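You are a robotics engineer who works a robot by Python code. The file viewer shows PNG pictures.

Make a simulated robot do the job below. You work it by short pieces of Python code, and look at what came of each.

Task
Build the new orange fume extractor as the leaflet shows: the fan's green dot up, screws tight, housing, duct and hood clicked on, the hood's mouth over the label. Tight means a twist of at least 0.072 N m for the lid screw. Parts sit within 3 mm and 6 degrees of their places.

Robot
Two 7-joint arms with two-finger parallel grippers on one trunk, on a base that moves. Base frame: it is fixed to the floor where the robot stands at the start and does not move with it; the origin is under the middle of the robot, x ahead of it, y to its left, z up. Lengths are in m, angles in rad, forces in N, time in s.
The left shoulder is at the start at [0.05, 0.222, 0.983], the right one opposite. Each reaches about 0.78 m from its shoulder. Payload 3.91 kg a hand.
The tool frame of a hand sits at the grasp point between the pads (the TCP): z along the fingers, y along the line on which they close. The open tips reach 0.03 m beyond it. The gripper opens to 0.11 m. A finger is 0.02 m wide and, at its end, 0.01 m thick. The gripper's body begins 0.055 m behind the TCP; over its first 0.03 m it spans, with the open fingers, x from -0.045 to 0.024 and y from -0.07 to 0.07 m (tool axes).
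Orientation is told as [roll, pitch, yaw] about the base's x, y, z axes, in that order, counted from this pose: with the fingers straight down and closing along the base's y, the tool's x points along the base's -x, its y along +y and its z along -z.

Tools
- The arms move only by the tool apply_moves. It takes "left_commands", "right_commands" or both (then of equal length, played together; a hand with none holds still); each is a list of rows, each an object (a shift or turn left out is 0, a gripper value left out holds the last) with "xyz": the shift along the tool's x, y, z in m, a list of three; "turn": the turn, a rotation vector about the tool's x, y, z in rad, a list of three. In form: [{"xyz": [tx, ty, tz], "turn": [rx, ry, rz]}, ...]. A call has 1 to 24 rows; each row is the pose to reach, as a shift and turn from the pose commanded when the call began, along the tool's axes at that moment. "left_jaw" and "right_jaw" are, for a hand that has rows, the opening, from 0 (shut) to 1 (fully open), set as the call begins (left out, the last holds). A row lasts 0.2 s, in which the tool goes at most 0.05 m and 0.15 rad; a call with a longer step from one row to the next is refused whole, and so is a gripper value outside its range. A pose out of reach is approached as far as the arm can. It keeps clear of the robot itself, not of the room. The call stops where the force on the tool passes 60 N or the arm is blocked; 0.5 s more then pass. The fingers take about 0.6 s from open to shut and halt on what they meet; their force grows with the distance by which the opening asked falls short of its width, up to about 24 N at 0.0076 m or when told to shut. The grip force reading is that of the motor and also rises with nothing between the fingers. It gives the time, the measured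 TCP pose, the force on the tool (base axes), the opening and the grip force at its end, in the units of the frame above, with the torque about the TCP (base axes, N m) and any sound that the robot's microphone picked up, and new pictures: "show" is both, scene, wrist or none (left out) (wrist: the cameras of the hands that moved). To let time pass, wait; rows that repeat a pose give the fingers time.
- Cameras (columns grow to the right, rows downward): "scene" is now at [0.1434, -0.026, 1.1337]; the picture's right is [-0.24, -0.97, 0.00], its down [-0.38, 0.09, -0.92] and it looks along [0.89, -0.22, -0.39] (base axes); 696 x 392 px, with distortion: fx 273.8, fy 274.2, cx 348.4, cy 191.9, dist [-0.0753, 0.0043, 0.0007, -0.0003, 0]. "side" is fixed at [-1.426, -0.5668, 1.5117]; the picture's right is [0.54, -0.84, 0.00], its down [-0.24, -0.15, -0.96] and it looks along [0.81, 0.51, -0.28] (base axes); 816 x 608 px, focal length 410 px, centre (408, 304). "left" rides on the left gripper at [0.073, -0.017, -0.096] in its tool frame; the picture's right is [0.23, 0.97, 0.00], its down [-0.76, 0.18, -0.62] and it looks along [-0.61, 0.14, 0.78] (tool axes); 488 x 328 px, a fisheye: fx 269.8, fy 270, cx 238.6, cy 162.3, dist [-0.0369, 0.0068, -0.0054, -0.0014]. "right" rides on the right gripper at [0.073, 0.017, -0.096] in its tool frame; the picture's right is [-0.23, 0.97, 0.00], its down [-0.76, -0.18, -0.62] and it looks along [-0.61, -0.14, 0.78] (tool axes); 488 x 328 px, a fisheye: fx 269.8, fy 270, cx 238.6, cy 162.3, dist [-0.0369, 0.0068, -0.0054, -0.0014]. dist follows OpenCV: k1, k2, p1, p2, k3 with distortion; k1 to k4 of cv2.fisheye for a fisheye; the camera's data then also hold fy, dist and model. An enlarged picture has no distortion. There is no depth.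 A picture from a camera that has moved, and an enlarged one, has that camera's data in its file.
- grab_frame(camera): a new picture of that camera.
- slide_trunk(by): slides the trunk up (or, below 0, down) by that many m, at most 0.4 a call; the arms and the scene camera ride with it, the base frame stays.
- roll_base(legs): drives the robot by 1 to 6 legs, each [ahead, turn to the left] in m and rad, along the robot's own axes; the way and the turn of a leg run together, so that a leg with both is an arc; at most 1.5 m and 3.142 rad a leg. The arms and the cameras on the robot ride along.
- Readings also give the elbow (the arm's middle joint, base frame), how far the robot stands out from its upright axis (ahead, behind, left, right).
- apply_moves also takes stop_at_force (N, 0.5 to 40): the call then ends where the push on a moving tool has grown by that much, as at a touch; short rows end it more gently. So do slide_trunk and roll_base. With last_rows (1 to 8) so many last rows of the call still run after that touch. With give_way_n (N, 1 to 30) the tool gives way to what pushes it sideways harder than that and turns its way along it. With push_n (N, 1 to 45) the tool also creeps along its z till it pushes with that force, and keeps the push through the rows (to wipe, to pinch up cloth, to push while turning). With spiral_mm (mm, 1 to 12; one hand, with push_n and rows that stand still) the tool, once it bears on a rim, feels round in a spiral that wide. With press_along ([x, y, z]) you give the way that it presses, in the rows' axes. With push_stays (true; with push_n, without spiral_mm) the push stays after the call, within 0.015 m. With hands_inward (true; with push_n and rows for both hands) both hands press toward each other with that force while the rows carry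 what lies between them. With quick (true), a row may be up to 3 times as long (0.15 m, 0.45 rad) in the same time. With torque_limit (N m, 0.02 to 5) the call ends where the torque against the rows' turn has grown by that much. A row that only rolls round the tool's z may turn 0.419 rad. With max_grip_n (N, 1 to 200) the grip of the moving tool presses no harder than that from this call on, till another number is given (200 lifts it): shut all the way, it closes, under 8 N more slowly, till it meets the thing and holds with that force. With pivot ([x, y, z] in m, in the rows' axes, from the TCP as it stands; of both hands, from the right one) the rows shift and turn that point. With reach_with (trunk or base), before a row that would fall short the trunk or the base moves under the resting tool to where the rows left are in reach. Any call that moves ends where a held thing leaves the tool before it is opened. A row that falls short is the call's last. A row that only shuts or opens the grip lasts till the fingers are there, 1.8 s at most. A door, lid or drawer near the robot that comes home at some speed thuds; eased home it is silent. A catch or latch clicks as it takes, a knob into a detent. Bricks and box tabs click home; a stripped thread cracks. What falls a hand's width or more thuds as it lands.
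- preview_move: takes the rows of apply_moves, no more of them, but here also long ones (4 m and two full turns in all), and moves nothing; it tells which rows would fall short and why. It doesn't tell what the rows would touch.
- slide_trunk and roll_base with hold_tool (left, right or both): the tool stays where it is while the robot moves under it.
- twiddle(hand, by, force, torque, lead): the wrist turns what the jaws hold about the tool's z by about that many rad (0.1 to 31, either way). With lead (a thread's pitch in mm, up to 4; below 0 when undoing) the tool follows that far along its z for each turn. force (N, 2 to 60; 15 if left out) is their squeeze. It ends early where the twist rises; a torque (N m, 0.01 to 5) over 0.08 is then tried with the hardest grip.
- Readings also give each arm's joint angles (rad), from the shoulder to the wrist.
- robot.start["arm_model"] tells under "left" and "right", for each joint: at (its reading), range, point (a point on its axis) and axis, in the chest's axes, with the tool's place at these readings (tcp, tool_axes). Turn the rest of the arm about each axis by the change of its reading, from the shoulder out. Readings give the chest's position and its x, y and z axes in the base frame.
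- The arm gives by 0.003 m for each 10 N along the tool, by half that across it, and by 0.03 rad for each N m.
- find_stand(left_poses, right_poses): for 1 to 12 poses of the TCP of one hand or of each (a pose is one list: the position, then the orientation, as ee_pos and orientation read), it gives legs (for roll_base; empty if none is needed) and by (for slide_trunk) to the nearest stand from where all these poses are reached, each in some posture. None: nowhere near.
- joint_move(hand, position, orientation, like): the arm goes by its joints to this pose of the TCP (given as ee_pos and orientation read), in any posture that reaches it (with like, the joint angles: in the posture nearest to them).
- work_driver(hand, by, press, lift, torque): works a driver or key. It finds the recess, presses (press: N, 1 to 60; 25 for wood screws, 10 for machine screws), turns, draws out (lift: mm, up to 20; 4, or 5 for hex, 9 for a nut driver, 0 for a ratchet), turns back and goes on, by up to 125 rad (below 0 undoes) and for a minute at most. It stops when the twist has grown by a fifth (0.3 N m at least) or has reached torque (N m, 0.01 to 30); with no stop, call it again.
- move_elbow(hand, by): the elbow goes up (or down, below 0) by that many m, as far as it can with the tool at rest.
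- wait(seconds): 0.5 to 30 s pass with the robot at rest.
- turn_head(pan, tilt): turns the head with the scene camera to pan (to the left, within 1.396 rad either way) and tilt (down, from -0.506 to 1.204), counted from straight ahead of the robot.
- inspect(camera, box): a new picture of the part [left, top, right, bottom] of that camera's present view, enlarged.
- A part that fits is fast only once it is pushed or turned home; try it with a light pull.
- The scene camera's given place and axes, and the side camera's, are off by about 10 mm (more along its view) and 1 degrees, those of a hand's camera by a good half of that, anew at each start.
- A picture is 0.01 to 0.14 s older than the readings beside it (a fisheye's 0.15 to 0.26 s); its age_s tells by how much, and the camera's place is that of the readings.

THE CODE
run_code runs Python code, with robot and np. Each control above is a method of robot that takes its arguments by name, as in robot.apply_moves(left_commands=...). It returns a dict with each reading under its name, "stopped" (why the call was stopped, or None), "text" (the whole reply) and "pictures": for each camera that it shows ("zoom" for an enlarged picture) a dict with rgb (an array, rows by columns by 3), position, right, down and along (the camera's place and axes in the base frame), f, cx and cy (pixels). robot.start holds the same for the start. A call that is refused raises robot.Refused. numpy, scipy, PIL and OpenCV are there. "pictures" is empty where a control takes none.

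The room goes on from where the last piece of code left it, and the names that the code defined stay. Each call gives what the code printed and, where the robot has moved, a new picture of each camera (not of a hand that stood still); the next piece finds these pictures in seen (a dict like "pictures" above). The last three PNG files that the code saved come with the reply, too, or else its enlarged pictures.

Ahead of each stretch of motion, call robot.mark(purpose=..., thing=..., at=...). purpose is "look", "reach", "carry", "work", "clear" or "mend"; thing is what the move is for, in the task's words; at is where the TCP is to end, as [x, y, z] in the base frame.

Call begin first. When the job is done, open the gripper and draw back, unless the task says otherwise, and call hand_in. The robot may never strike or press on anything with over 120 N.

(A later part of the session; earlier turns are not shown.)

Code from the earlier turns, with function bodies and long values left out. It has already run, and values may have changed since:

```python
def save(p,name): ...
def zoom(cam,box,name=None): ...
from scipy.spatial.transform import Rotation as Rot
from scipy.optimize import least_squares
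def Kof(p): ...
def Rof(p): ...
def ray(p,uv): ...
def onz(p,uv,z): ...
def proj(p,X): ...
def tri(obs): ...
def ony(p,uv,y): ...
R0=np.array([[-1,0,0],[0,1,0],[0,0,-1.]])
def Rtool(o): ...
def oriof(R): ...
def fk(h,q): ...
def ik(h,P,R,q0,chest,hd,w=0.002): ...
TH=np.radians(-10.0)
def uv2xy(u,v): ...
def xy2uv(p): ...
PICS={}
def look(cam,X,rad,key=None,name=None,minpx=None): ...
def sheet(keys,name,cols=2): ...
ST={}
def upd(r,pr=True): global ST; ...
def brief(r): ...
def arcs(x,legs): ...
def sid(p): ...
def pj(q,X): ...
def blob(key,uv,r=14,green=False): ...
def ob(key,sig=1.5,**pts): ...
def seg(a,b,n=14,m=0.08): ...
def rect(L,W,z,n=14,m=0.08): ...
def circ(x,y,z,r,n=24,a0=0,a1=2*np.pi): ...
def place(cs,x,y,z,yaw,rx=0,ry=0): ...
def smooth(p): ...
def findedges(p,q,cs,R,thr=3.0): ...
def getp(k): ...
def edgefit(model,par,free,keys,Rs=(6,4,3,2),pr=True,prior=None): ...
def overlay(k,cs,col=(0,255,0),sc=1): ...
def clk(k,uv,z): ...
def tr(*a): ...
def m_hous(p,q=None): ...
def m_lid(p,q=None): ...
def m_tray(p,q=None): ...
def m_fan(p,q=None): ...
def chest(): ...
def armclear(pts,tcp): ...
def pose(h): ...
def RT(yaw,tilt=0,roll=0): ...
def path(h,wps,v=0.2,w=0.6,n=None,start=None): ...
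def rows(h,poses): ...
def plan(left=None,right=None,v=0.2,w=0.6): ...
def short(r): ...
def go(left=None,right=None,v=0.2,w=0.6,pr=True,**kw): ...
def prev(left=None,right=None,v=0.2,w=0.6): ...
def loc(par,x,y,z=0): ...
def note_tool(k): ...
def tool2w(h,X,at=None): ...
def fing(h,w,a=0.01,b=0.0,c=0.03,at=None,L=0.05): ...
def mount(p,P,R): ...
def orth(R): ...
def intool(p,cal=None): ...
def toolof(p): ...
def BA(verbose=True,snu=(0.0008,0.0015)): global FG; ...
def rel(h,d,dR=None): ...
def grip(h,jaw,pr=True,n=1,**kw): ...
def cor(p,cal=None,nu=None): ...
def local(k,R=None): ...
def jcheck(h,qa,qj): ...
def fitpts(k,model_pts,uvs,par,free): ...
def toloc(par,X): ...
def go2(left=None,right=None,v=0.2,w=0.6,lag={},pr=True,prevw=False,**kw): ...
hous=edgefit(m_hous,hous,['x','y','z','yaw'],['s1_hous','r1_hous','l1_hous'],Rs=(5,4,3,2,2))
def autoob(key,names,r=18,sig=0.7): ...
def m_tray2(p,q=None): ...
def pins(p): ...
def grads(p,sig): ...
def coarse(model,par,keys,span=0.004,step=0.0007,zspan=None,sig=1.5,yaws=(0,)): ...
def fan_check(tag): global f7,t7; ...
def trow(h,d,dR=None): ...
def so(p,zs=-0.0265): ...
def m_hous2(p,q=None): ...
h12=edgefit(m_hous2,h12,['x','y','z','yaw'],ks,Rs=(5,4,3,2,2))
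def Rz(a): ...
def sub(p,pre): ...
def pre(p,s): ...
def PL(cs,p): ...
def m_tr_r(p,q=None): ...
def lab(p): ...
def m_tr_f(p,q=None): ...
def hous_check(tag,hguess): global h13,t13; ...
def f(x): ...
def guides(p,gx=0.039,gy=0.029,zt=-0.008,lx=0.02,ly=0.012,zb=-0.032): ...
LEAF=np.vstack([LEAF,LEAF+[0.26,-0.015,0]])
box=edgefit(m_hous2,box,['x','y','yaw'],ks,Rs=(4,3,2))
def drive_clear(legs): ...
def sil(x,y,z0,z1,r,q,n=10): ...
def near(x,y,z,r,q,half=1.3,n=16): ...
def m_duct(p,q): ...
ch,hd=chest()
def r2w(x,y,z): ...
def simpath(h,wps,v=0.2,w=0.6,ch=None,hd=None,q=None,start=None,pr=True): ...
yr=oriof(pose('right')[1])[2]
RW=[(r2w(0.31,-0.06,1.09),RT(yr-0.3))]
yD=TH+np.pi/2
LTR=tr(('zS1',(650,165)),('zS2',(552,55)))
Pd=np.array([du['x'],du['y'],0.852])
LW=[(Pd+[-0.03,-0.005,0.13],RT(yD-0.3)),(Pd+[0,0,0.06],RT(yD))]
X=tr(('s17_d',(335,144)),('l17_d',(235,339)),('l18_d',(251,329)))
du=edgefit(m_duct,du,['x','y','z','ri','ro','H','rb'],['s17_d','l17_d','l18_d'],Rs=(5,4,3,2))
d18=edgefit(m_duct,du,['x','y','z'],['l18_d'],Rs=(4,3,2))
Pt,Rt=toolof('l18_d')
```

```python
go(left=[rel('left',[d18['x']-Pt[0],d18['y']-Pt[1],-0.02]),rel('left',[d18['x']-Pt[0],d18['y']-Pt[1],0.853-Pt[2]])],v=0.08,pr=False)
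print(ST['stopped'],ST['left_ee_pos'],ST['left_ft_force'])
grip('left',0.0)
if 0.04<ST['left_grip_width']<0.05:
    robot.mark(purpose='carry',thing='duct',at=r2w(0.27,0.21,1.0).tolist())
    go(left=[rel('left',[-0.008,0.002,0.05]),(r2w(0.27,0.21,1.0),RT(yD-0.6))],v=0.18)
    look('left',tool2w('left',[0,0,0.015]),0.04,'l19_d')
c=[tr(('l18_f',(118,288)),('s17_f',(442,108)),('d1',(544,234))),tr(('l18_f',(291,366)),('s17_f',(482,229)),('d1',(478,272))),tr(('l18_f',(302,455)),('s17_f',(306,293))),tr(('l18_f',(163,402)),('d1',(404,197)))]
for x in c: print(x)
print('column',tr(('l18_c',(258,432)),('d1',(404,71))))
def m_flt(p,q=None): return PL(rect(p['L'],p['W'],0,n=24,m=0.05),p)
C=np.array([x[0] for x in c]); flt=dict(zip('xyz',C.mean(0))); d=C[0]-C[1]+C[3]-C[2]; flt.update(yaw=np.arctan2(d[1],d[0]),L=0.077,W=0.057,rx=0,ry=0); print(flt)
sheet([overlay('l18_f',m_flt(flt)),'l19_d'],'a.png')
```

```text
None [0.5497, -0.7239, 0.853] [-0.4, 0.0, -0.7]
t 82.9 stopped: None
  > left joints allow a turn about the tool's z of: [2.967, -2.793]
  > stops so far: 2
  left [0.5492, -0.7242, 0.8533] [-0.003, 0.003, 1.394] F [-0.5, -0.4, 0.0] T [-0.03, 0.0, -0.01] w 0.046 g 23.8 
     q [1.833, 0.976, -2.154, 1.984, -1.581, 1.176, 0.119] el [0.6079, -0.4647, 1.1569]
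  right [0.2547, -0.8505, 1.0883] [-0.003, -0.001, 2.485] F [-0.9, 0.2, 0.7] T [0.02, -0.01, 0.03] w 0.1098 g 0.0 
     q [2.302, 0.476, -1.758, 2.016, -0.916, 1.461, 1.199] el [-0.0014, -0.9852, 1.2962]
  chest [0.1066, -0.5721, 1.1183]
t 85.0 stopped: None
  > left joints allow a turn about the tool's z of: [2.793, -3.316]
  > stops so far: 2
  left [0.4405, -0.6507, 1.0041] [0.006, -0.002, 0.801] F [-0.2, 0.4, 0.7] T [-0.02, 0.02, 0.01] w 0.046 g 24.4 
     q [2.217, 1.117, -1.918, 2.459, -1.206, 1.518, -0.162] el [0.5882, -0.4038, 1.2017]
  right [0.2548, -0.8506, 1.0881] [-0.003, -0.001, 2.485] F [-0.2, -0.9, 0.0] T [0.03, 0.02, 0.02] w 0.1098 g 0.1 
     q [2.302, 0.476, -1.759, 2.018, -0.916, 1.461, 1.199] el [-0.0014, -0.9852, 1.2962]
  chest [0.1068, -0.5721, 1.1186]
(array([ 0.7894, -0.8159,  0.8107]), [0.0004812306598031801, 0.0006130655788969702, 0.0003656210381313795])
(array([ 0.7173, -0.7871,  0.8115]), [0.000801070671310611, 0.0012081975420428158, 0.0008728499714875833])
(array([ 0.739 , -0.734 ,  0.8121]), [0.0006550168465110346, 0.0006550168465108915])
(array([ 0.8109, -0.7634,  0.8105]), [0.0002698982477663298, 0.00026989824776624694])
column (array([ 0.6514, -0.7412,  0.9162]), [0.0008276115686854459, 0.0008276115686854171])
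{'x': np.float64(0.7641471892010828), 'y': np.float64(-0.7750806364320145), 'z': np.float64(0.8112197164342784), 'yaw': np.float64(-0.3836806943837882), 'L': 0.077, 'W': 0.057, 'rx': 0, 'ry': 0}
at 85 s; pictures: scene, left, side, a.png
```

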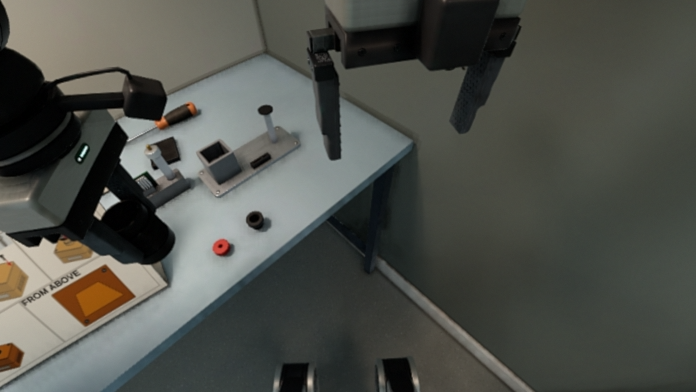

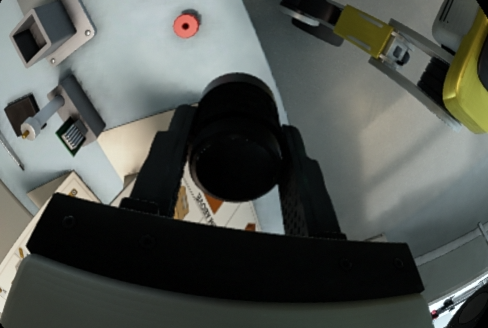

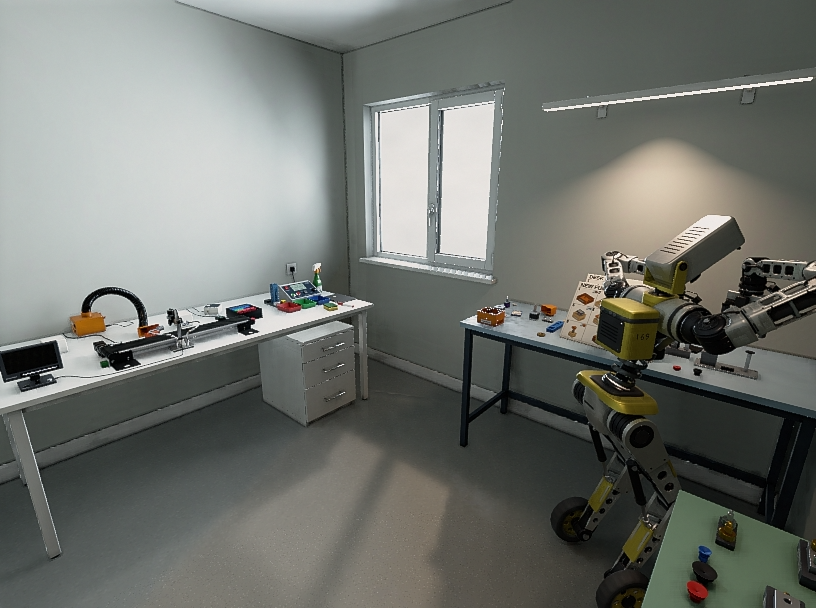

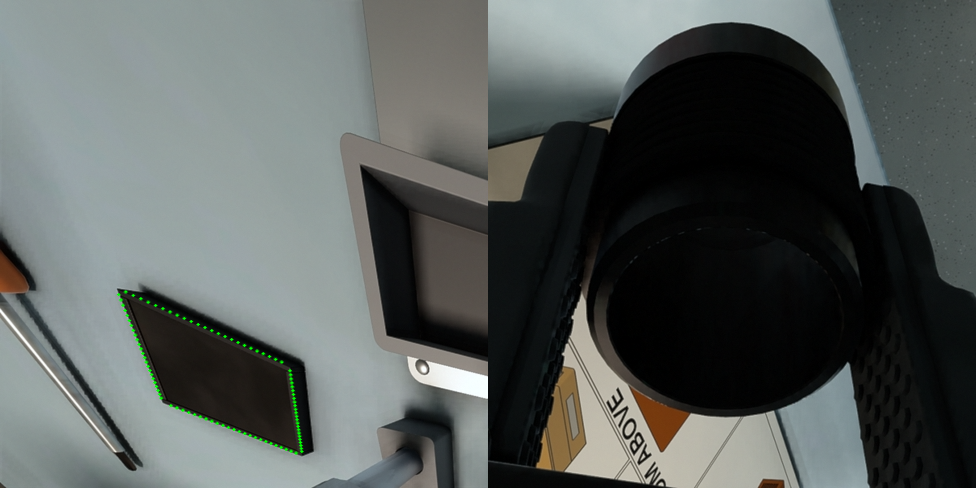

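```python
ch,hd=chest()
for legs in([[0.125*0.86,0.86]],):
    drive_clear(legs)
    x=np.array([ch[0],ch[1],hd]); pe=fk('right',ST['right_joint angles'])[2]
    print([xy2uv((Rz(y[2])@pe[3])[:2]+y[:2])[1].round(3) for y in [arcs(x,[[legs[0][0]*a,legs[0][1]*a]]) for a in np.linspace(0,1,7)]])
    y=arcs(x,legs); c2=np.r_[y[:2],ch[2]]; p,r,_=fk('right',ST['right_joint angles'])
    yF=flt['yaw']-np.pi; Pf=np.array([flt['x'],flt['y'],0.830])
    simpath('right',[(Pf+[-0.05,-0.02,0.17],RT(yF)),(Pf+[0,0,0.045],RT(yF)),(Pf,RT(yF))],ch=c2,hd=y[2],start=(Rz(y[2])@p+c2,Rz(y[2])@r))
```

```text
[ 0.1998 -0.6191 -0.0377] [-0.206  -0.9808] 0.115
[np.float64(-1.376), np.float64(-1.387), np.float64(-1.388), np.float64(-1.377), np.float64(-1.356), np.float64(-1.325), np.float64(-1.284)]
[[ 0.     0.096 -1.294  1.291  0.121  1.162]
 [ 0.     0.098 -1.303  1.282  0.109  1.124]
 [ 0.     0.102 -1.308  1.273  0.105  1.091]
 [ 0.     0.109 -1.308  1.263  0.113  1.068]
 [ 0.     0.117 -1.303  1.253  0.129  1.06 ]
 [ 0.     0.126 -1.294  1.242  0.145  1.069]
 [ 0.     0.136 -1.283  1.23   0.159  1.097]
 [ 0.     0.146 -1.268  1.215  0.167  1.084]
 [ 0.     0.157 -1.249  1.194  0.164  1.047]
 [ 0.     0.165 -1.231  1.172  0.148  1.017]
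 [ 0.     0.169 -1.22   1.152  0.141  1.   ]
 [ 0.     0.171 -1.216  1.137  0.141  0.994]
 [ 0.     0.172 -1.211  1.123  0.141  0.985]]
at 85 s; pictures: none, as the robot has not moved
```

```python
def handpts(h,w):
    s=-1 if h=='left' else 1; P=[]
    for sy in(-1,1):
        for z in np.linspace(0.03,-0.055,6):
            for x in(-0.01,0.01): P+=[(x,sy*w/2,z),(x,sy*(w/2+(0.01 if z>0.008 else 0.018)),z)]
    for z in(-0.055,-0.085,-0.125):
        for x in(-0.045,-0.01,0.026):
            for y in np.linspace(-0.07,0.07,5): P.append((x,y,z))
    for z in(-0.15,-0.19,-0.23):
        for a in np.linspace(0,6.28,9): P.append((0.048*np.cos(a),0.048*np.sin(a),z))
    for d in np.array(np.meshgrid([-1,1],[-1,1],[-1,1])).reshape(3,-1).T: P.append(np.array([0.082,s*0.019,-0.108])+0.024*d)
    return np.array(P)
def handclear(h,poses,w,obs):
    H=handpts(h,w); return np.array([np.linalg.norm((H@R.T+P)[:,None]-obs[None],axis=2).min() for P,R in poses]).round(3)
OBSB=np.vstack([LEAF,seg((0.6514,-0.7412,0.8),(0.6514,-0.7412,0.916),8,0)])
robot.mark(purpose='reach',thing='black filter',at=Pf.tolist())
r=upd(robot.roll_base(legs=[[0.125*0.86,0.86]]),False); short(r); print(chest())
RW=[(np.r_[uv2xy(0.23,-1.08),1.05],RT(yF)),(Pf+[-0.01,-0.015,0.13],RT(yF)),(Pf+[0,0,0.04],RT(yF))]
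cl=handclear('right',path('right',RW+[(Pf,None)]),0.09,OBSB); print(cl)
if ST['stopped'] is None and cl.min()>0.03:
    go(right=RW,right_jaw=0.68)
    look('right',[flt['x'],flt['y'],0.808],0.055,'r20_f'); look('scene',[flt['x'],flt['y'],0.808],0.07,'s20_f')
    sheet([overlay('r20_f',m_flt(flt)),overlay('s20_f',m_flt(flt))],'a.png')
```

```text
t 87.8 stopped: None
  > stops so far: 2
  left [0.4763, -0.4143, 1.0025] [0.006, -0.001, 1.672] F [0.5, 0.4, 0.4] T [-0.01, 0.03, 0.0] w 0.046 g 24.5 
     q [2.213, 1.115, -1.918, 2.456, -1.21, 1.517, -0.162] el [0.3868, -0.1425, 1.202]
  right [0.5067, -0.684, 1.0894] [-0.001, 0.0, -2.926] F [-0.3, 0.4, -0.2] T [0.0, 0.04, -0.01] w 0.1098 g 0.0 
     q [2.3, 0.478, -1.759, 2.016, -0.916, 1.461, 1.199] el [0.4458, -0.9653, 1.2957]
  chest [0.1989, -0.6179, 1.1188]
(array([ 0.1989, -0.6179,  1.1188]), np.float64(-0.025502122351932235))
[0.106 0.094 0.085 0.083 0.08  0.08  0.07  0.065 0.087 0.107 0.095 0.082 0.075 0.073 0.071]
t 91.0 stopped: None
  > right joints allow a turn about the tool's z of: [2.094, -4.014]
  > stops so far: 2
  left [0.4762, -0.4141, 1.0026] [0.006, -0.002, 1.673] F [0.2, -0.7, 0.4] T [-0.03, -0.01, 0.01] w 0.046 g 23.5 
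     q [2.215, 1.115, -1.918, 2.456, -1.208, 1.517, -0.162] el [0.3868, -0.1425, 1.202]
  right [0.7637, -0.7756, 0.8689] [-0.003, -0.001, 2.755] F [-0.4, -0.7, 0.3] T [-0.01, -0.03, -0.04] w 0.0749 g 0.1 
     q [1.702, 0.3, -2.086, 1.04, -1.201, 1.234, 1.004] el [0.5293, -0.9204, 1.144]
  chest [0.199, -0.6179, 1.1184]
at 91 s; pictures: scene, right, left, side, a.png
```

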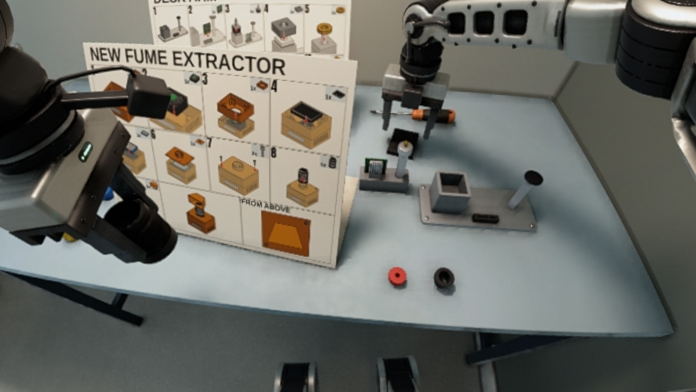

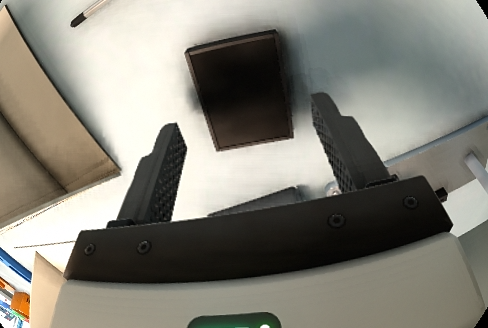

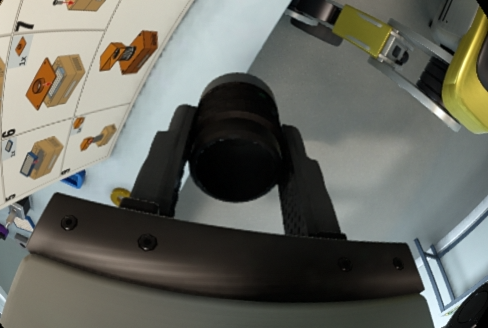

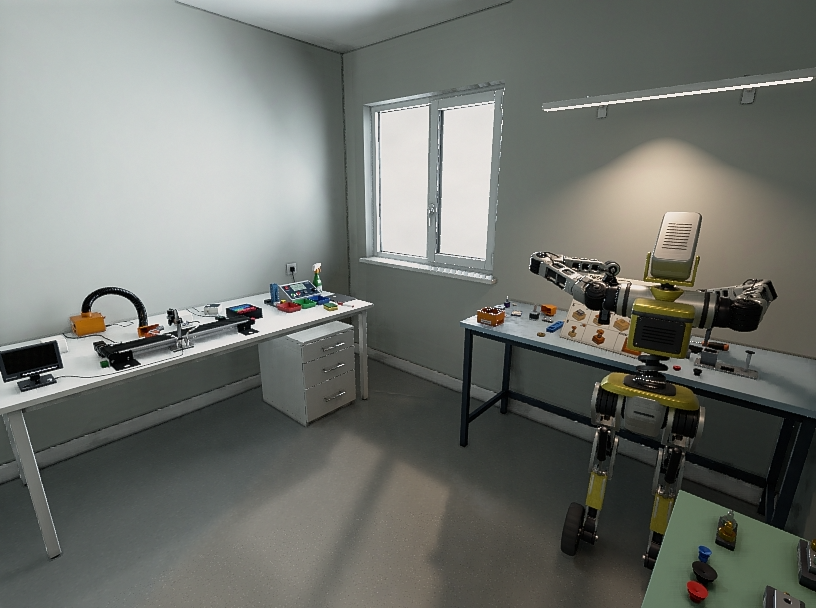

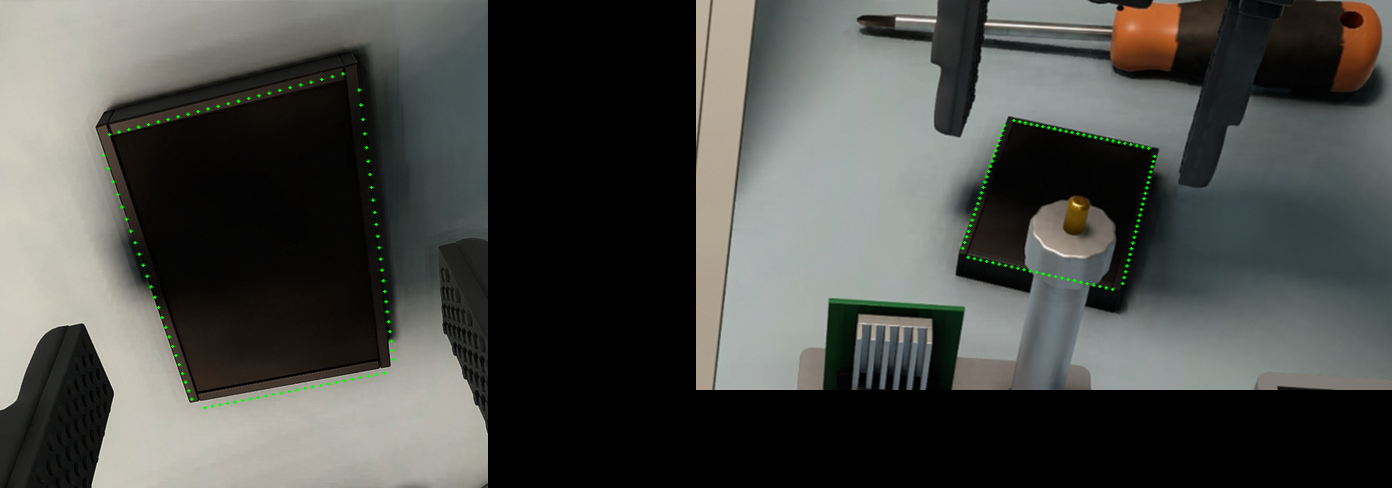

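```python
print(tr(('r20_f',(97,126)),('s20_f',(311,117))),tr(('r20_f',(358,66)),('s20_f',(463,149))),tr(('r20_f',(191,402)),('s20_f',(264,255))))
f20=fitpts('r20_f',[(0.0385,0.0285,0),(0.0385,-0.0285,0),(-0.0385,-0.0285,0),(-0.0385,0.0285,0)],[(97,126),(358,66),(390,366),(191,402)],flt,['x','y','z','yaw']); print(f20)
f20=edgefit(m_flt,f20,['x','y','z','yaw','L'],['r20_f'],Rs=(3,2,2))
Pt,Rt=toolof('r20_f'); print(Pt,oriof(Rt))
a=zoom('scene',[170,175,335,268]); b=zoom('scene',[205,70,355,160]); c=zoom('scene',[150,130,340,215])
sheet([overlay('r20_f',m_flt(f20)),a,b,c],'a.png')
```

```text
(array([ 0.8122, -0.7641,  0.8103]), [0.0003122695021436422, 0.0003122695021439108]) (array([ 0.7894, -0.8169,  0.8111]), [0.0003253853005483177, 0.00032538530054835495]) (array([ 0.7408, -0.7344,  0.8097]), [0.00033869117473676966, 0.00033869117473653184])
pts rms 0.63
{'x': np.float64(0.7652060609504313), 'y': np.float64(-0.7753125769785143), 'z': np.float64(0.8096366699706361), 'yaw': np.float64(-0.4042227371430309), 'L': 0.077, 'W': 0.057, 'rx': 0, 'ry': 0}
{'x': 0.7657, 'y': -0.7751, 'z': 0.8103, 'yaw': -0.4001, 'L': 0.0768, 'W': 0.057, 'rx': 0.0, 'ry': 0.0} n 95 med 0.07
[ 0.7639 -0.7746  0.8683] [-0.0032 -0.0024  2.754 ]
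at 91 s; pictures: a.png
```

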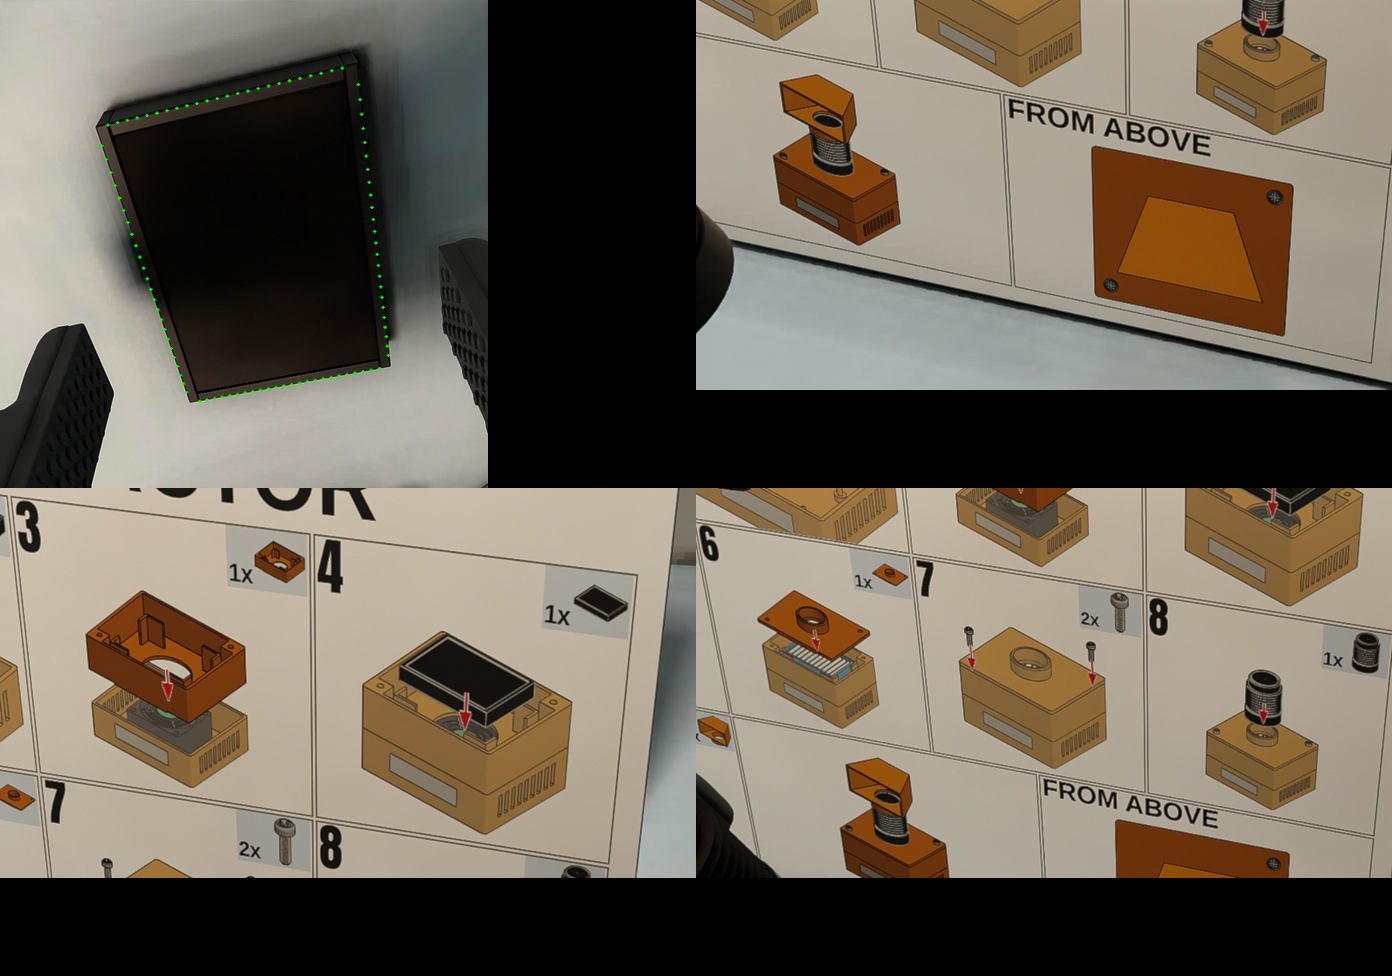

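```python
def onx(k,uv,x):
    q=intool(k); v=ray(q,uv); o=q['position']; t=(x-o[0])/v[:,0]; return o+v*t[:,None]
w=ST['right_grip_width']
look('right',tool2w('right',[0.01,-w/2-0.008,0.005]),0.03,'rf_a20'); look('right',tool2w('right',[0.01,w/2+0.008,0.005]),0.03,'rf_b20')
def prof(s,w,x): return [tool2w('right',np.vstack([seg((x,s*(w/2+t),0.03),(x,s*(w/2+t),-0.03),13,0) for t in(0,0.01,0.015,0.02)]),toolof('rf_a20'))]
sheet([overlay('rf_a20',prof(-1,w,0.0095)),overlay('rf_b20',prof(1,w,0.0095))],'a.png')
look('scene',tool2w('right',[0,0,0.0]),0.06,'s20_fing','b.png')
```

```text
at 91 s; pictures: a.png, b.png
```

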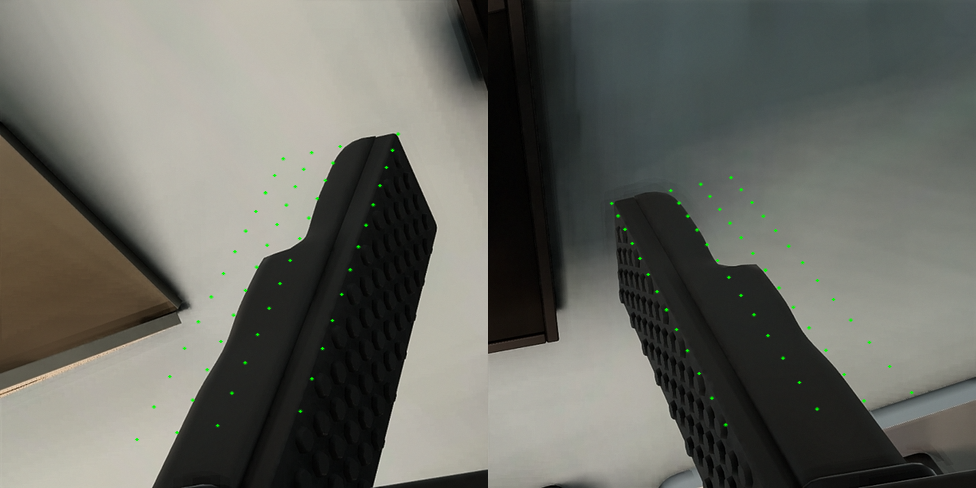

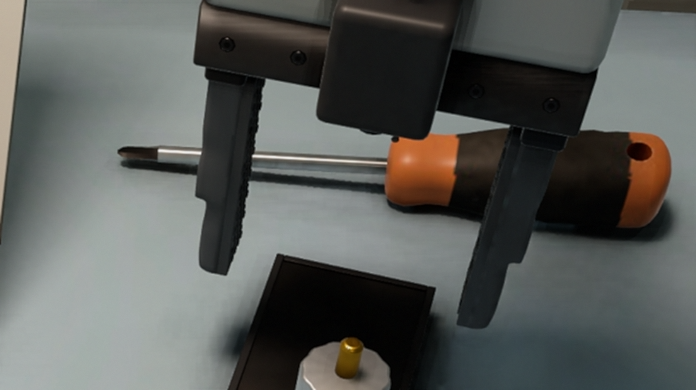

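```python
dy=f20['yaw']+np.pi-oriof(Rt)[2]
d=np.array([f20['x']-Pt[0],f20['y']-Pt[1],f20['z']+0.0215-Pt[2]])
go(right=[rel('right',[d[0],d[1],d[2]*0.5],Rz(dy)),rel('right',d,Rz(dy))],v=0.07,pr=False)
print(ST['stopped'],ST['right_ee_pos'],ST['right_ft_force'])
grip('right',0.0)
ch,hd=chest()
RW=[rel('right',[0,-0.004,0.06]),(Pf+[-0.02,-0.03,0.16],None),(np.r_[uv2xy(0.2,-1.09),1.03],RT(-3.0)),(r2w(0.30,-0.10,1.04),RT(-2.4))]
cl=handclear('right',path('right',RW),0.06,OBSB); print(cl); simpath('right',RW)
if 0.053<ST['right_grip_width']<0.06 and cl.min()>0.03:
    robot.mark(purpose='carry',thing='black filter',at=[box['x'],box['y'],0.87])
    go(right=RW)
    look('right',tool2w('right',[0,0,0.022]),0.052,'r21_f','a.png')
```

```text
None [0.7654, -0.7755, 0.8332] [0.4, -0.8, 0.2]
t 93.1 stopped: None
  > right joints allow a turn about the tool's z of: [2.094, -4.014]
  > stops so far: 2
  left [0.4763, -0.4141, 1.0024] [0.006, -0.001, 1.672] F [-0.6, 0.0, -1.1] T [0.01, 0.02, -0.01] w 0.046 g 23.7 
     q [2.215, 1.115, -1.918, 2.456, -1.208, 1.517, -0.162] el [0.3868, -0.1425, 1.202]
  right [0.7652, -0.7757, 0.833] [-0.005, -0.003, 2.747] F [-0.4, 0.3, -0.1] T [-0.02, 0.01, -0.02] w 0.0569 g 24.2 
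     q [1.628, 0.279, -2.096, 0.988, -1.222, 1.183, 0.995] el [0.5323, -0.9134, 1.1227]
  chest [0.1991, -0.6179, 1.1184]
[0.074 0.078 0.084 0.101 0.11  0.1   0.079 0.078 0.08  0.09  0.105 0.1   0.088 0.084 0.086 0.079]
[[ 0.     0.172 -1.218  1.138  0.142  1.002]
 [ 0.     0.17  -1.223  1.153  0.144  1.005]
 [ 0.     0.167 -1.231  1.17   0.15   1.002]
 [ 0.     0.16  -1.245  1.191  0.166  1.001]
 [ 0.     0.152 -1.26   1.208  0.183  1.011]
 [ 0.     0.144 -1.275  1.219  0.179  0.981]
 [ 0.     0.13  -1.3    1.23   0.162  0.968]
 [ 0.     0.113 -1.327  1.237  0.15   0.97 ]
 [ 0.     0.098 -1.347  1.241  0.152  0.96 ]
 [ 0.     0.09  -1.358  1.243  0.156  0.918]
 [ 0.     0.086 -1.362  1.244  0.157  0.87 ]
 [ 0.     0.086 -1.359  1.248  0.157  0.832]
 [ 0.     0.089 -1.353  1.252  0.154  0.799]
 [ 0.     0.093 -1.343  1.256  0.151  0.768]
 [ 0.     0.098 -1.332  1.26   0.147  0.738]
 [ 0.     0.103 -1.321  1.263  0.144  0.709]]
t 96.7 stopped: None
  > right joints allow a turn about the tool's z of: [2.967, -3.84]
  > stops so far: 2
  left [0.4763, -0.4141, 1.0024] [0.006, -0.001, 1.672] F [-0.6, 0.4, -0.7] T [-0.01, -0.02, -0.01] w 0.046 g 23.9 
     q [2.213, 1.115, -1.92, 2.457, -1.211, 1.515, -0.162] el [0.3868, -0.1425, 1.202]
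  right [0.4977, -0.7215, 1.0399] [0.009, -0.007, -2.4] F [0.4, -0.1, 0.6] T [-0.05, 0.03, 0.03] w 0.0569 g 24.0 
     q [2.19, 0.621, -1.782, 2.199, -1.072, 1.431, 0.719] el [0.4448, -1.003, 1.2624]
  chest [0.199, -0.6178, 1.1192]
at 97 s; pictures: scene, right, side, a.png
```

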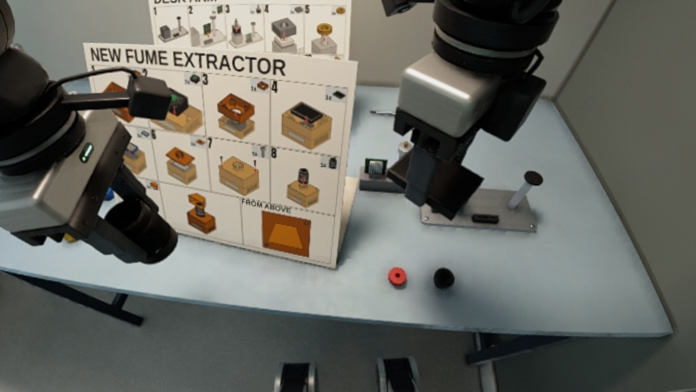

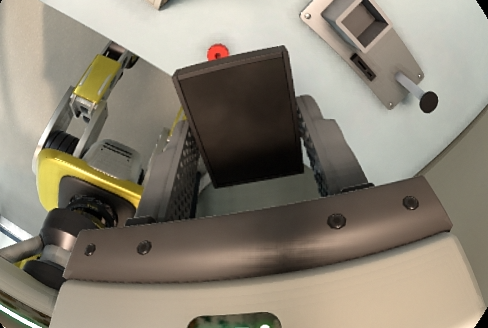

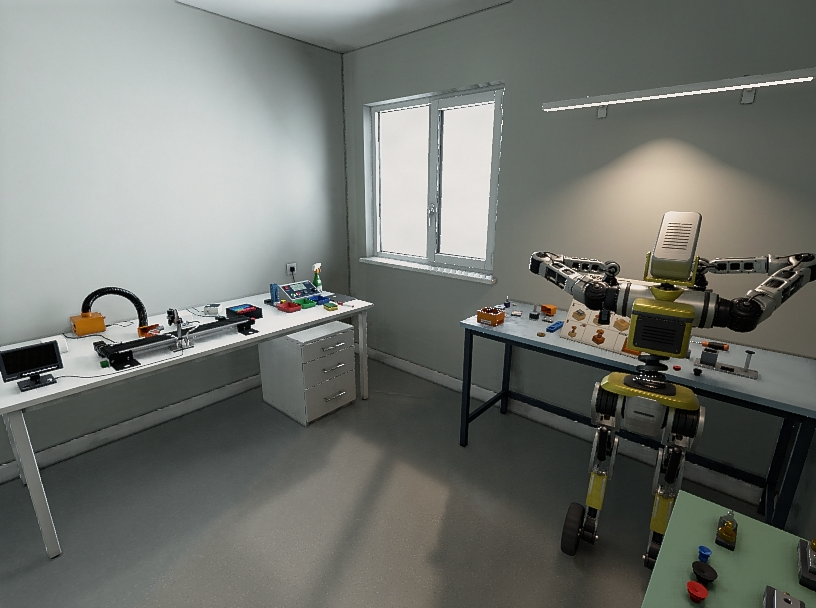

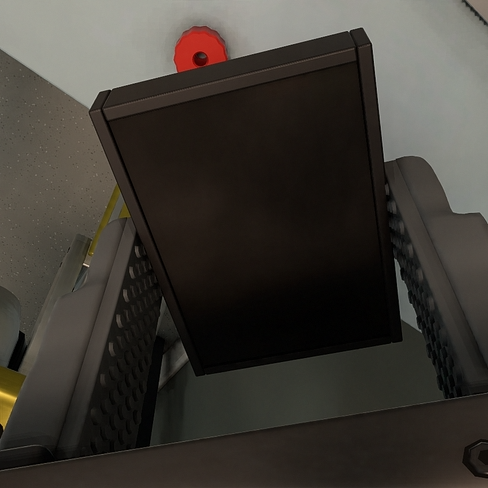

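```python
print('leg',clk('s1',[(317,345)],0))
ch,hd=chest(); x0=np.array([ch[0],ch[1],hd]); tgt=np.array([0.312,0.128,0.25])
def mk(p): return [[-0.08,0.3],[-0.05,p[0]],[p[1],0.0],[0.2*abs(tgt[2]-hd-0.3-p[0]),tgt[2]-hd-0.3-p[0]]]
p=least_squares(lambda p:arcs(x0,mk(p))[:2]-tgt[:2],[1.2,0.62]).x; legs=[[float(a),float(b)] for a,b in mk(p)]; print(legs)
drive_clear(legs)
r=upd(robot.roll_base(legs=legs),False); short(r); print(chest())
```

```text
leg [[0.599  0.2717 0.    ]]
[[-0.08, 0.3], [-0.05, 1.1780295254624396], [0.6256653906258717, 0.0], [0.24058545340773138, -1.2029272670386568]]
[ 0.1199 -0.6277  0.2749] [-0.2832 -1.0031] 0.13
[ 0.0893 -0.6636  1.4529] [-0.3071 -1.0438] 0.13
[ 0.1629 -0.0423  1.4529] [-0.3426 -0.4191] 0.13
[0.312 0.128 0.25 ] [-0.2253 -0.2255] 0.13
t 107.3 stopped: None
  > stops so far: 2
  left [0.5358, 0.402, 1.0023] [0.005, -0.002, 1.933] F [-0.3, -0.5, -0.1] T [0.0, -0.04, -0.03] w 0.0461 g 23.9 
     q [2.215, 1.114, -1.913, 2.454, -1.204, 1.52, -0.162] el [0.3763, 0.6412, 1.2026]
  right [0.6362, 0.1088, 1.04] [0.009, -0.004, -2.142] F [-0.3, 0.7, -0.6] T [-0.01, -0.02, 0.0] w 0.0569 g 23.8 
     q [2.21, 0.618, -1.798, 2.196, -1.059, 1.421, 0.712] el [0.6599, -0.1776, 1.2679]
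  chest [0.3206, 0.1326, 1.1174]
(array([0.3206, 0.1326, 1.1174]), np.float64(0.23578614046118124))
at 107 s; pictures: scene, right, left, side
```

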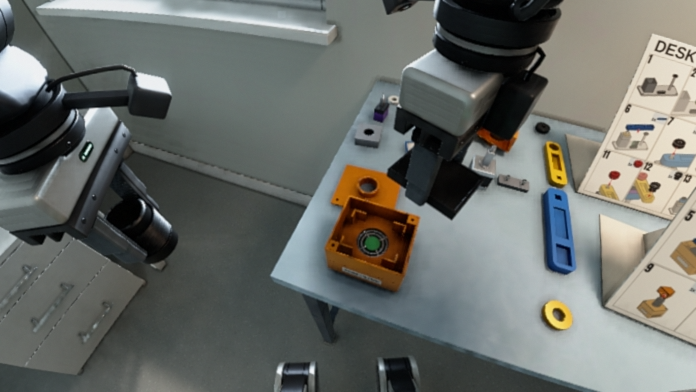

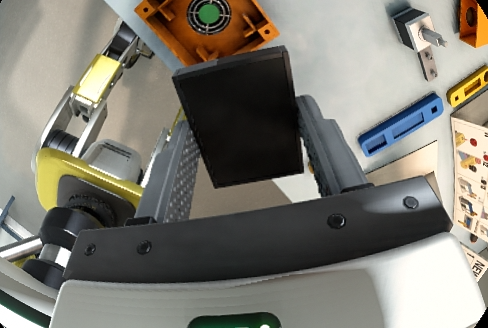

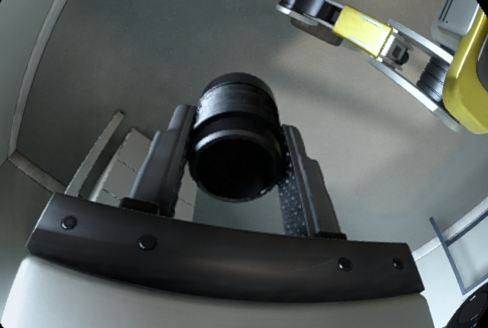

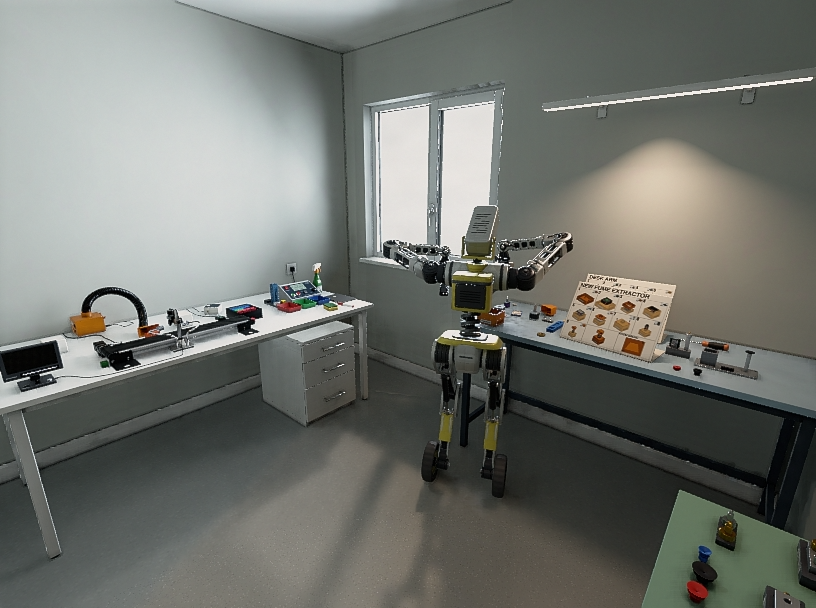

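```python
look('scene',loc(box,0,0,-0.015),0.085,'s22'); b22=coarse(m_hous2,box,['s22'],zspan=0.0001); b22=edgefit(m_hous2,b22,['x','y','yaw'],['s22'],Rs=(4,3,2))
look('right',tool2w('right',[0,0,0.022]),0.052,'r22_f')
L=local('r21_f'); fi=dict(f20,x=0,y=0,z=-0.0215,yaw=0)
fi=fitpts(L,[(-0.0384,-0.0285,0),(-0.0384,0.0285,0),(0.0384,0.0285,0),(0.0384,-0.0285,0)],[(88,112),(372,43),(402,342),(196,376)],fi,['x','y','z','yaw','rx','ry']); 
fi=edgefit(m_flt,fi,['x','y','z','yaw','rx','ry'],[L],Rs=(3,2,2)); fi2=edgefit(m_flt,fi,['x','y','z','yaw','rx','ry'],[local('r22_f')],Rs=(4,3,2,2))
G=dict(gx=0.0395,gy=0.0295,zt=-0.008,t=0.002)
def gd(p,g):
    cs=[]
    for a in(1,-1):
        for b in(1,-1):
            for t in(0,g['t']):
                cs+=[seg((a*(g['gx']-0.001),b*(g['gy']+t),g['zt']),(a*(g['gx']-0.015),b*(g['gy']+t),g['zt']),8,0),seg((a*(g['gx']+t),b*(g['gy']-0.001),g['zt']),(a*(g['gx']+t),b*(g['gy']-0.009),g['zt']),6,0)]
    return PL(cs,p)
hA=edgefit(m_hous2,coarse(m_hous2,hous,['r7_hous']),['x','y','z','yaw'],['r7_hous'],Rs=(4,3,2))
REF={id(PICS['r12_hous']['rgb']):h12,id(PICS['r12_a']['rgb']):h12,id(PICS['r12_b']['rgb']):h12,id(PICS['r7_hous']['rgb']):hA,id(PICS['s22']['rgb']):b22,id(PICS['s16']['rgb']):box}
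G=edgefit(lambda g,q:gd(REF[id(q['rgb'])],g),G,['gx','gy','zt','t'],['r12_hous','r12_a','r12_b','r7_hous','s22','s16'],Rs=(4,3,2,2))
sheet([overlay(L,m_flt(fi)),overlay('r12_a',gd(h12,G)),overlay('s22',gd(b22,G))],'a.png')
yB=b22['yaw']; box=dict(b22)
Pm=np.array([box['x'],box['y'],0.899])-Rz(yB)@[fi2['x'],fi2['y'],0]
go(right=[(Pm+[0,-0.005,0.05],RT(yB)),(Pm,RT(yB))],v=0.15)
```

```text
{'x': 0.6423, 'y': 0.1606, 'z': 0.8682, 'yaw': -1.7397, 'L': 0.1153, 'W': 0.0993, 't': 0.0028, 'hx': 0.0479, 'hy': 0.0399, 'hr': 0.0025, 'rx': 0.0, 'ry': 0.0} n 248 med 0.22
pts rms 0.32
{'x': -0.0004, 'y': 0.0001, 'z': -0.0214, 'yaw': -0.0017, 'L': 0.0768, 'W': 0.057, 'rx': 0.0008, 'ry': 0.0076} n 96 med 0.08
{'x': -0.0006, 'y': 0.0001, 'z': -0.0215, 'yaw': -0.0017, 'L': 0.0768, 'W': 0.057, 'rx': 0.0003, 'ry': 0.0015} n 95 med 0.05
{'x': 0.6797, 'y': 0.0059, 'z': 0.8368, 'yaw': -2.5332, 'L': 0.1153, 'W': 0.0993, 't': 0.0028, 'hx': 0.0479, 'hy': 0.0399, 'hr': 0.0025} n 248 med 0.14
{'gx': 0.0395, 'gy': 0.0295, 'zt': -0.0068, 't': 0.0023} n 504 med 0.2
t 108.9 stopped: None
  > right joints allow a turn about the tool's z of: [2.967, -3.491]
  > stops so far: 2
  left [0.5368, 0.4018, 1.0027] [0.01, -0.002, 1.934] F [0.7, 0.2, 0.2] T [-0.02, 0.0, -0.01] w 0.0461 g 23.9 
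     q [2.211, 1.114, -1.916, 2.456, -1.208, 1.517, -0.161] el [0.3769, 0.6402, 1.2045]
  right [0.6426, 0.1586, 0.8959] [-0.004, 0.0, -1.74] F [0.6, 0.6, -0.2] T [-0.02, -0.01, 0.01] w 0.0569 g 23.9 
     q [1.871, 0.393, -1.983, 2.128, -1.475, 1.18, 0.492] el [0.7077, -0.1017, 1.1948]
  chest [0.3208, 0.1336, 1.1177]
at 109 s; pictures: scene, right, side, a.png
```

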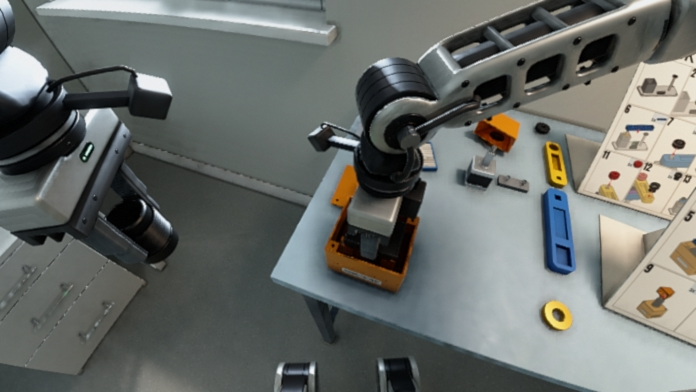

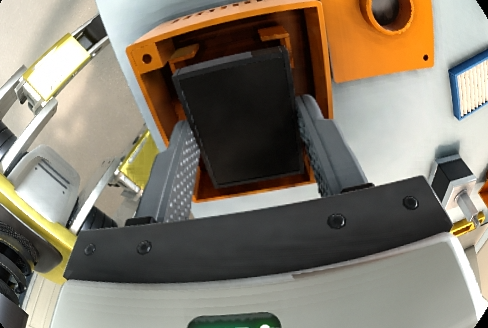

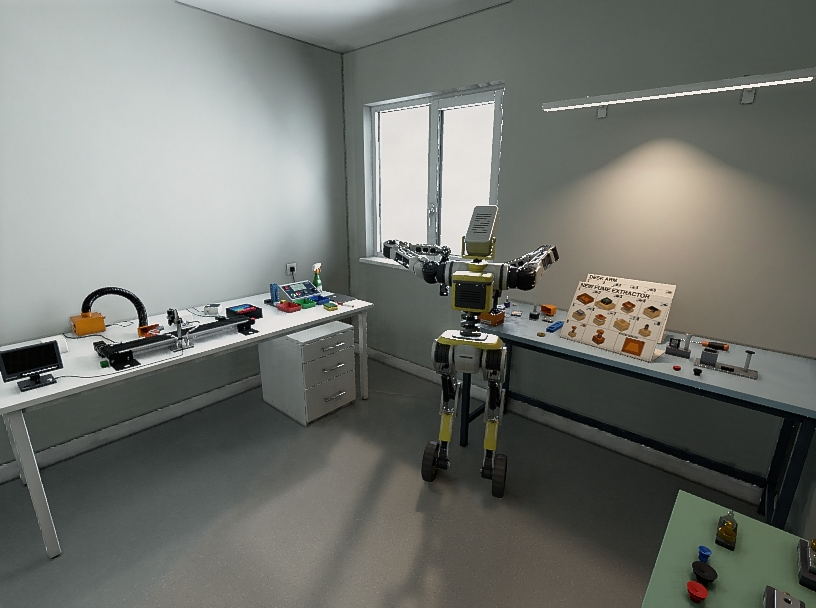

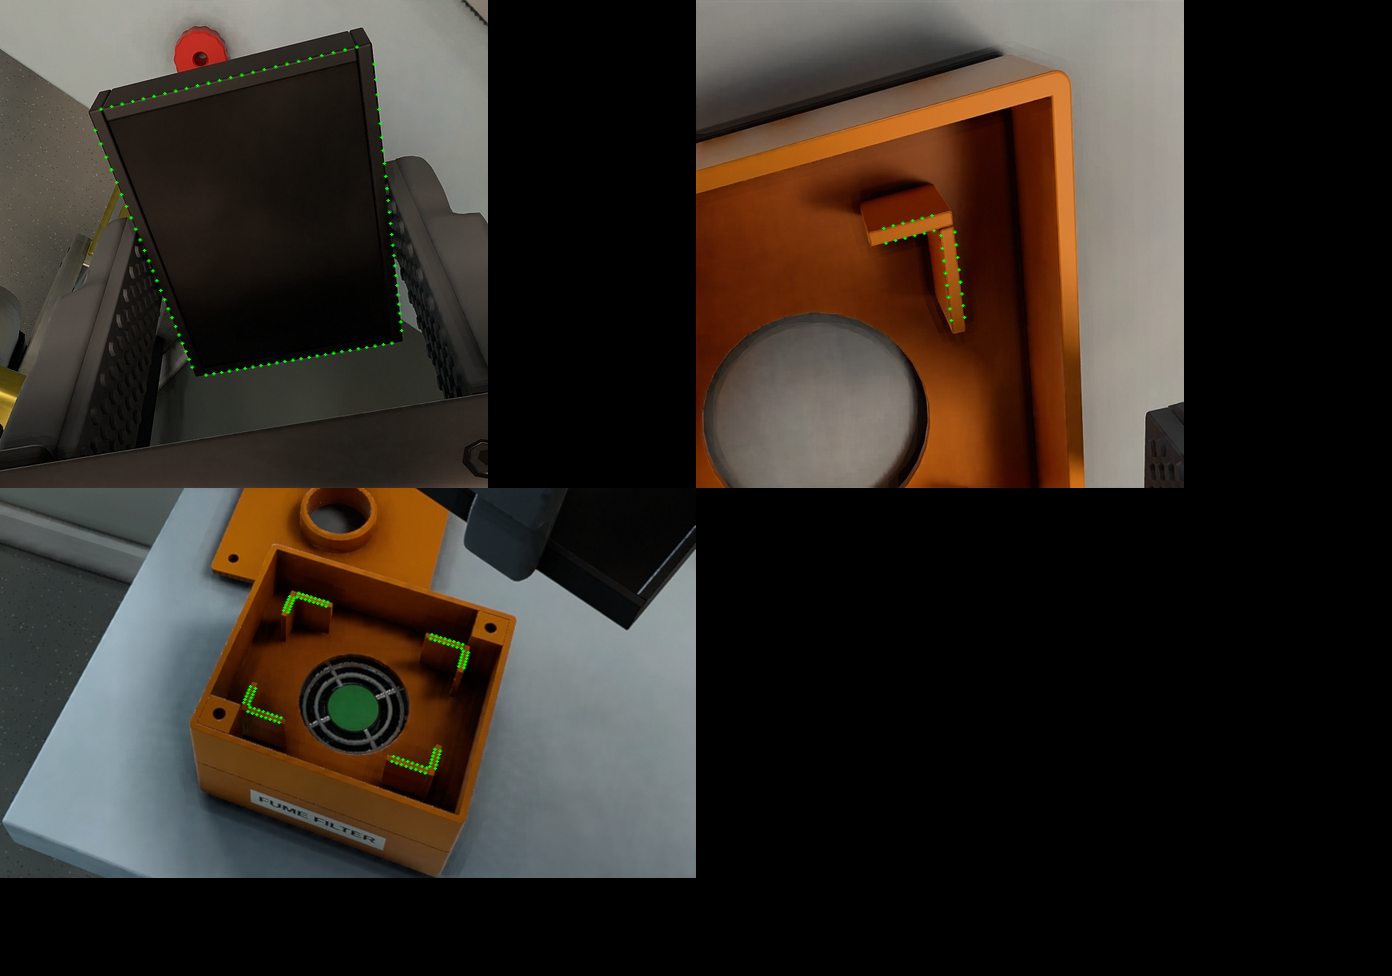

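```python
def box_fit(tag,guess=None,cam='right',extra=None):
    g=guess or box
    look(cam,loc(g,-0.01,0,-0.005),0.08,tag+'h'); look(cam,loc(g,-0.045,0.035,0),0.035,tag+'a'); look(cam,loc(g,-0.045,-0.035,0),0.035,tag+'b')
    ks=[tag+x for x in 'hab']
    b=coarse(m_hous2,g,ks); b=edgefit(m_hous2,b,['x','y','z','yaw'],ks,Rs=(5,4,3,2,2),pr=False)
    return b,ks
def inhand_world(k,pin):
    Pt,Rt=toolof(k); M=Rt@R0.T; P=Pt+M@[pin['x'],pin['y'],pin['z']]
    e=Rot.from_matrix(M@Rot.from_euler('xyz',[pin.get('rx',0),pin.get('ry',0),pin['yaw']]).as_matrix()).as_euler('xyz')
    return dict(pin,x=P[0],y=P[1],z=P[2],rx=e[0],ry=e[1],yaw=e[2])
def offs(a,b): return np.array([a['x']-b['x'],a['y']-b['y'],a['z']-b['z']])
for i in range(2):
    b,ks=box_fit('r23_%d'%i); f=inhand_world(ks[0],fi2); print(PICS[ks[0]]['age_s'],[round(b[k],4) for k in('x','y','z','yaw')],1000*offs(b,f),b['yaw']-f['yaw'],f['rx'],f['ry'])
    if i==0: upd(robot.wait(seconds=0.5),False); print(ST['right_ee_pos'])
sheet([overlay(k,m_hous2(b)+m_flt(f)+gd(b,G)) for k in ks],'a.png')
```

```text
0.164 [np.float64(0.6419), np.float64(0.1602), np.float64(0.8679), np.float64(-1.7424)] [ 0.4125  2.0236 -6.7524] -0.0012879773363909663 -0.0017846698464758504 -0.00045502803257413404
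[0.6426, 0.1583, 0.8963]
0.176 [np.float64(0.6413), np.float64(0.1603), np.float64(0.8681), np.float64(-1.7409)] [-0.097   2.4908 -7.0501] 0.0008108375286213221 -0.0022134247811589347 -0.0007750330129869809
at 109 s; pictures: scene, side, a.png
```

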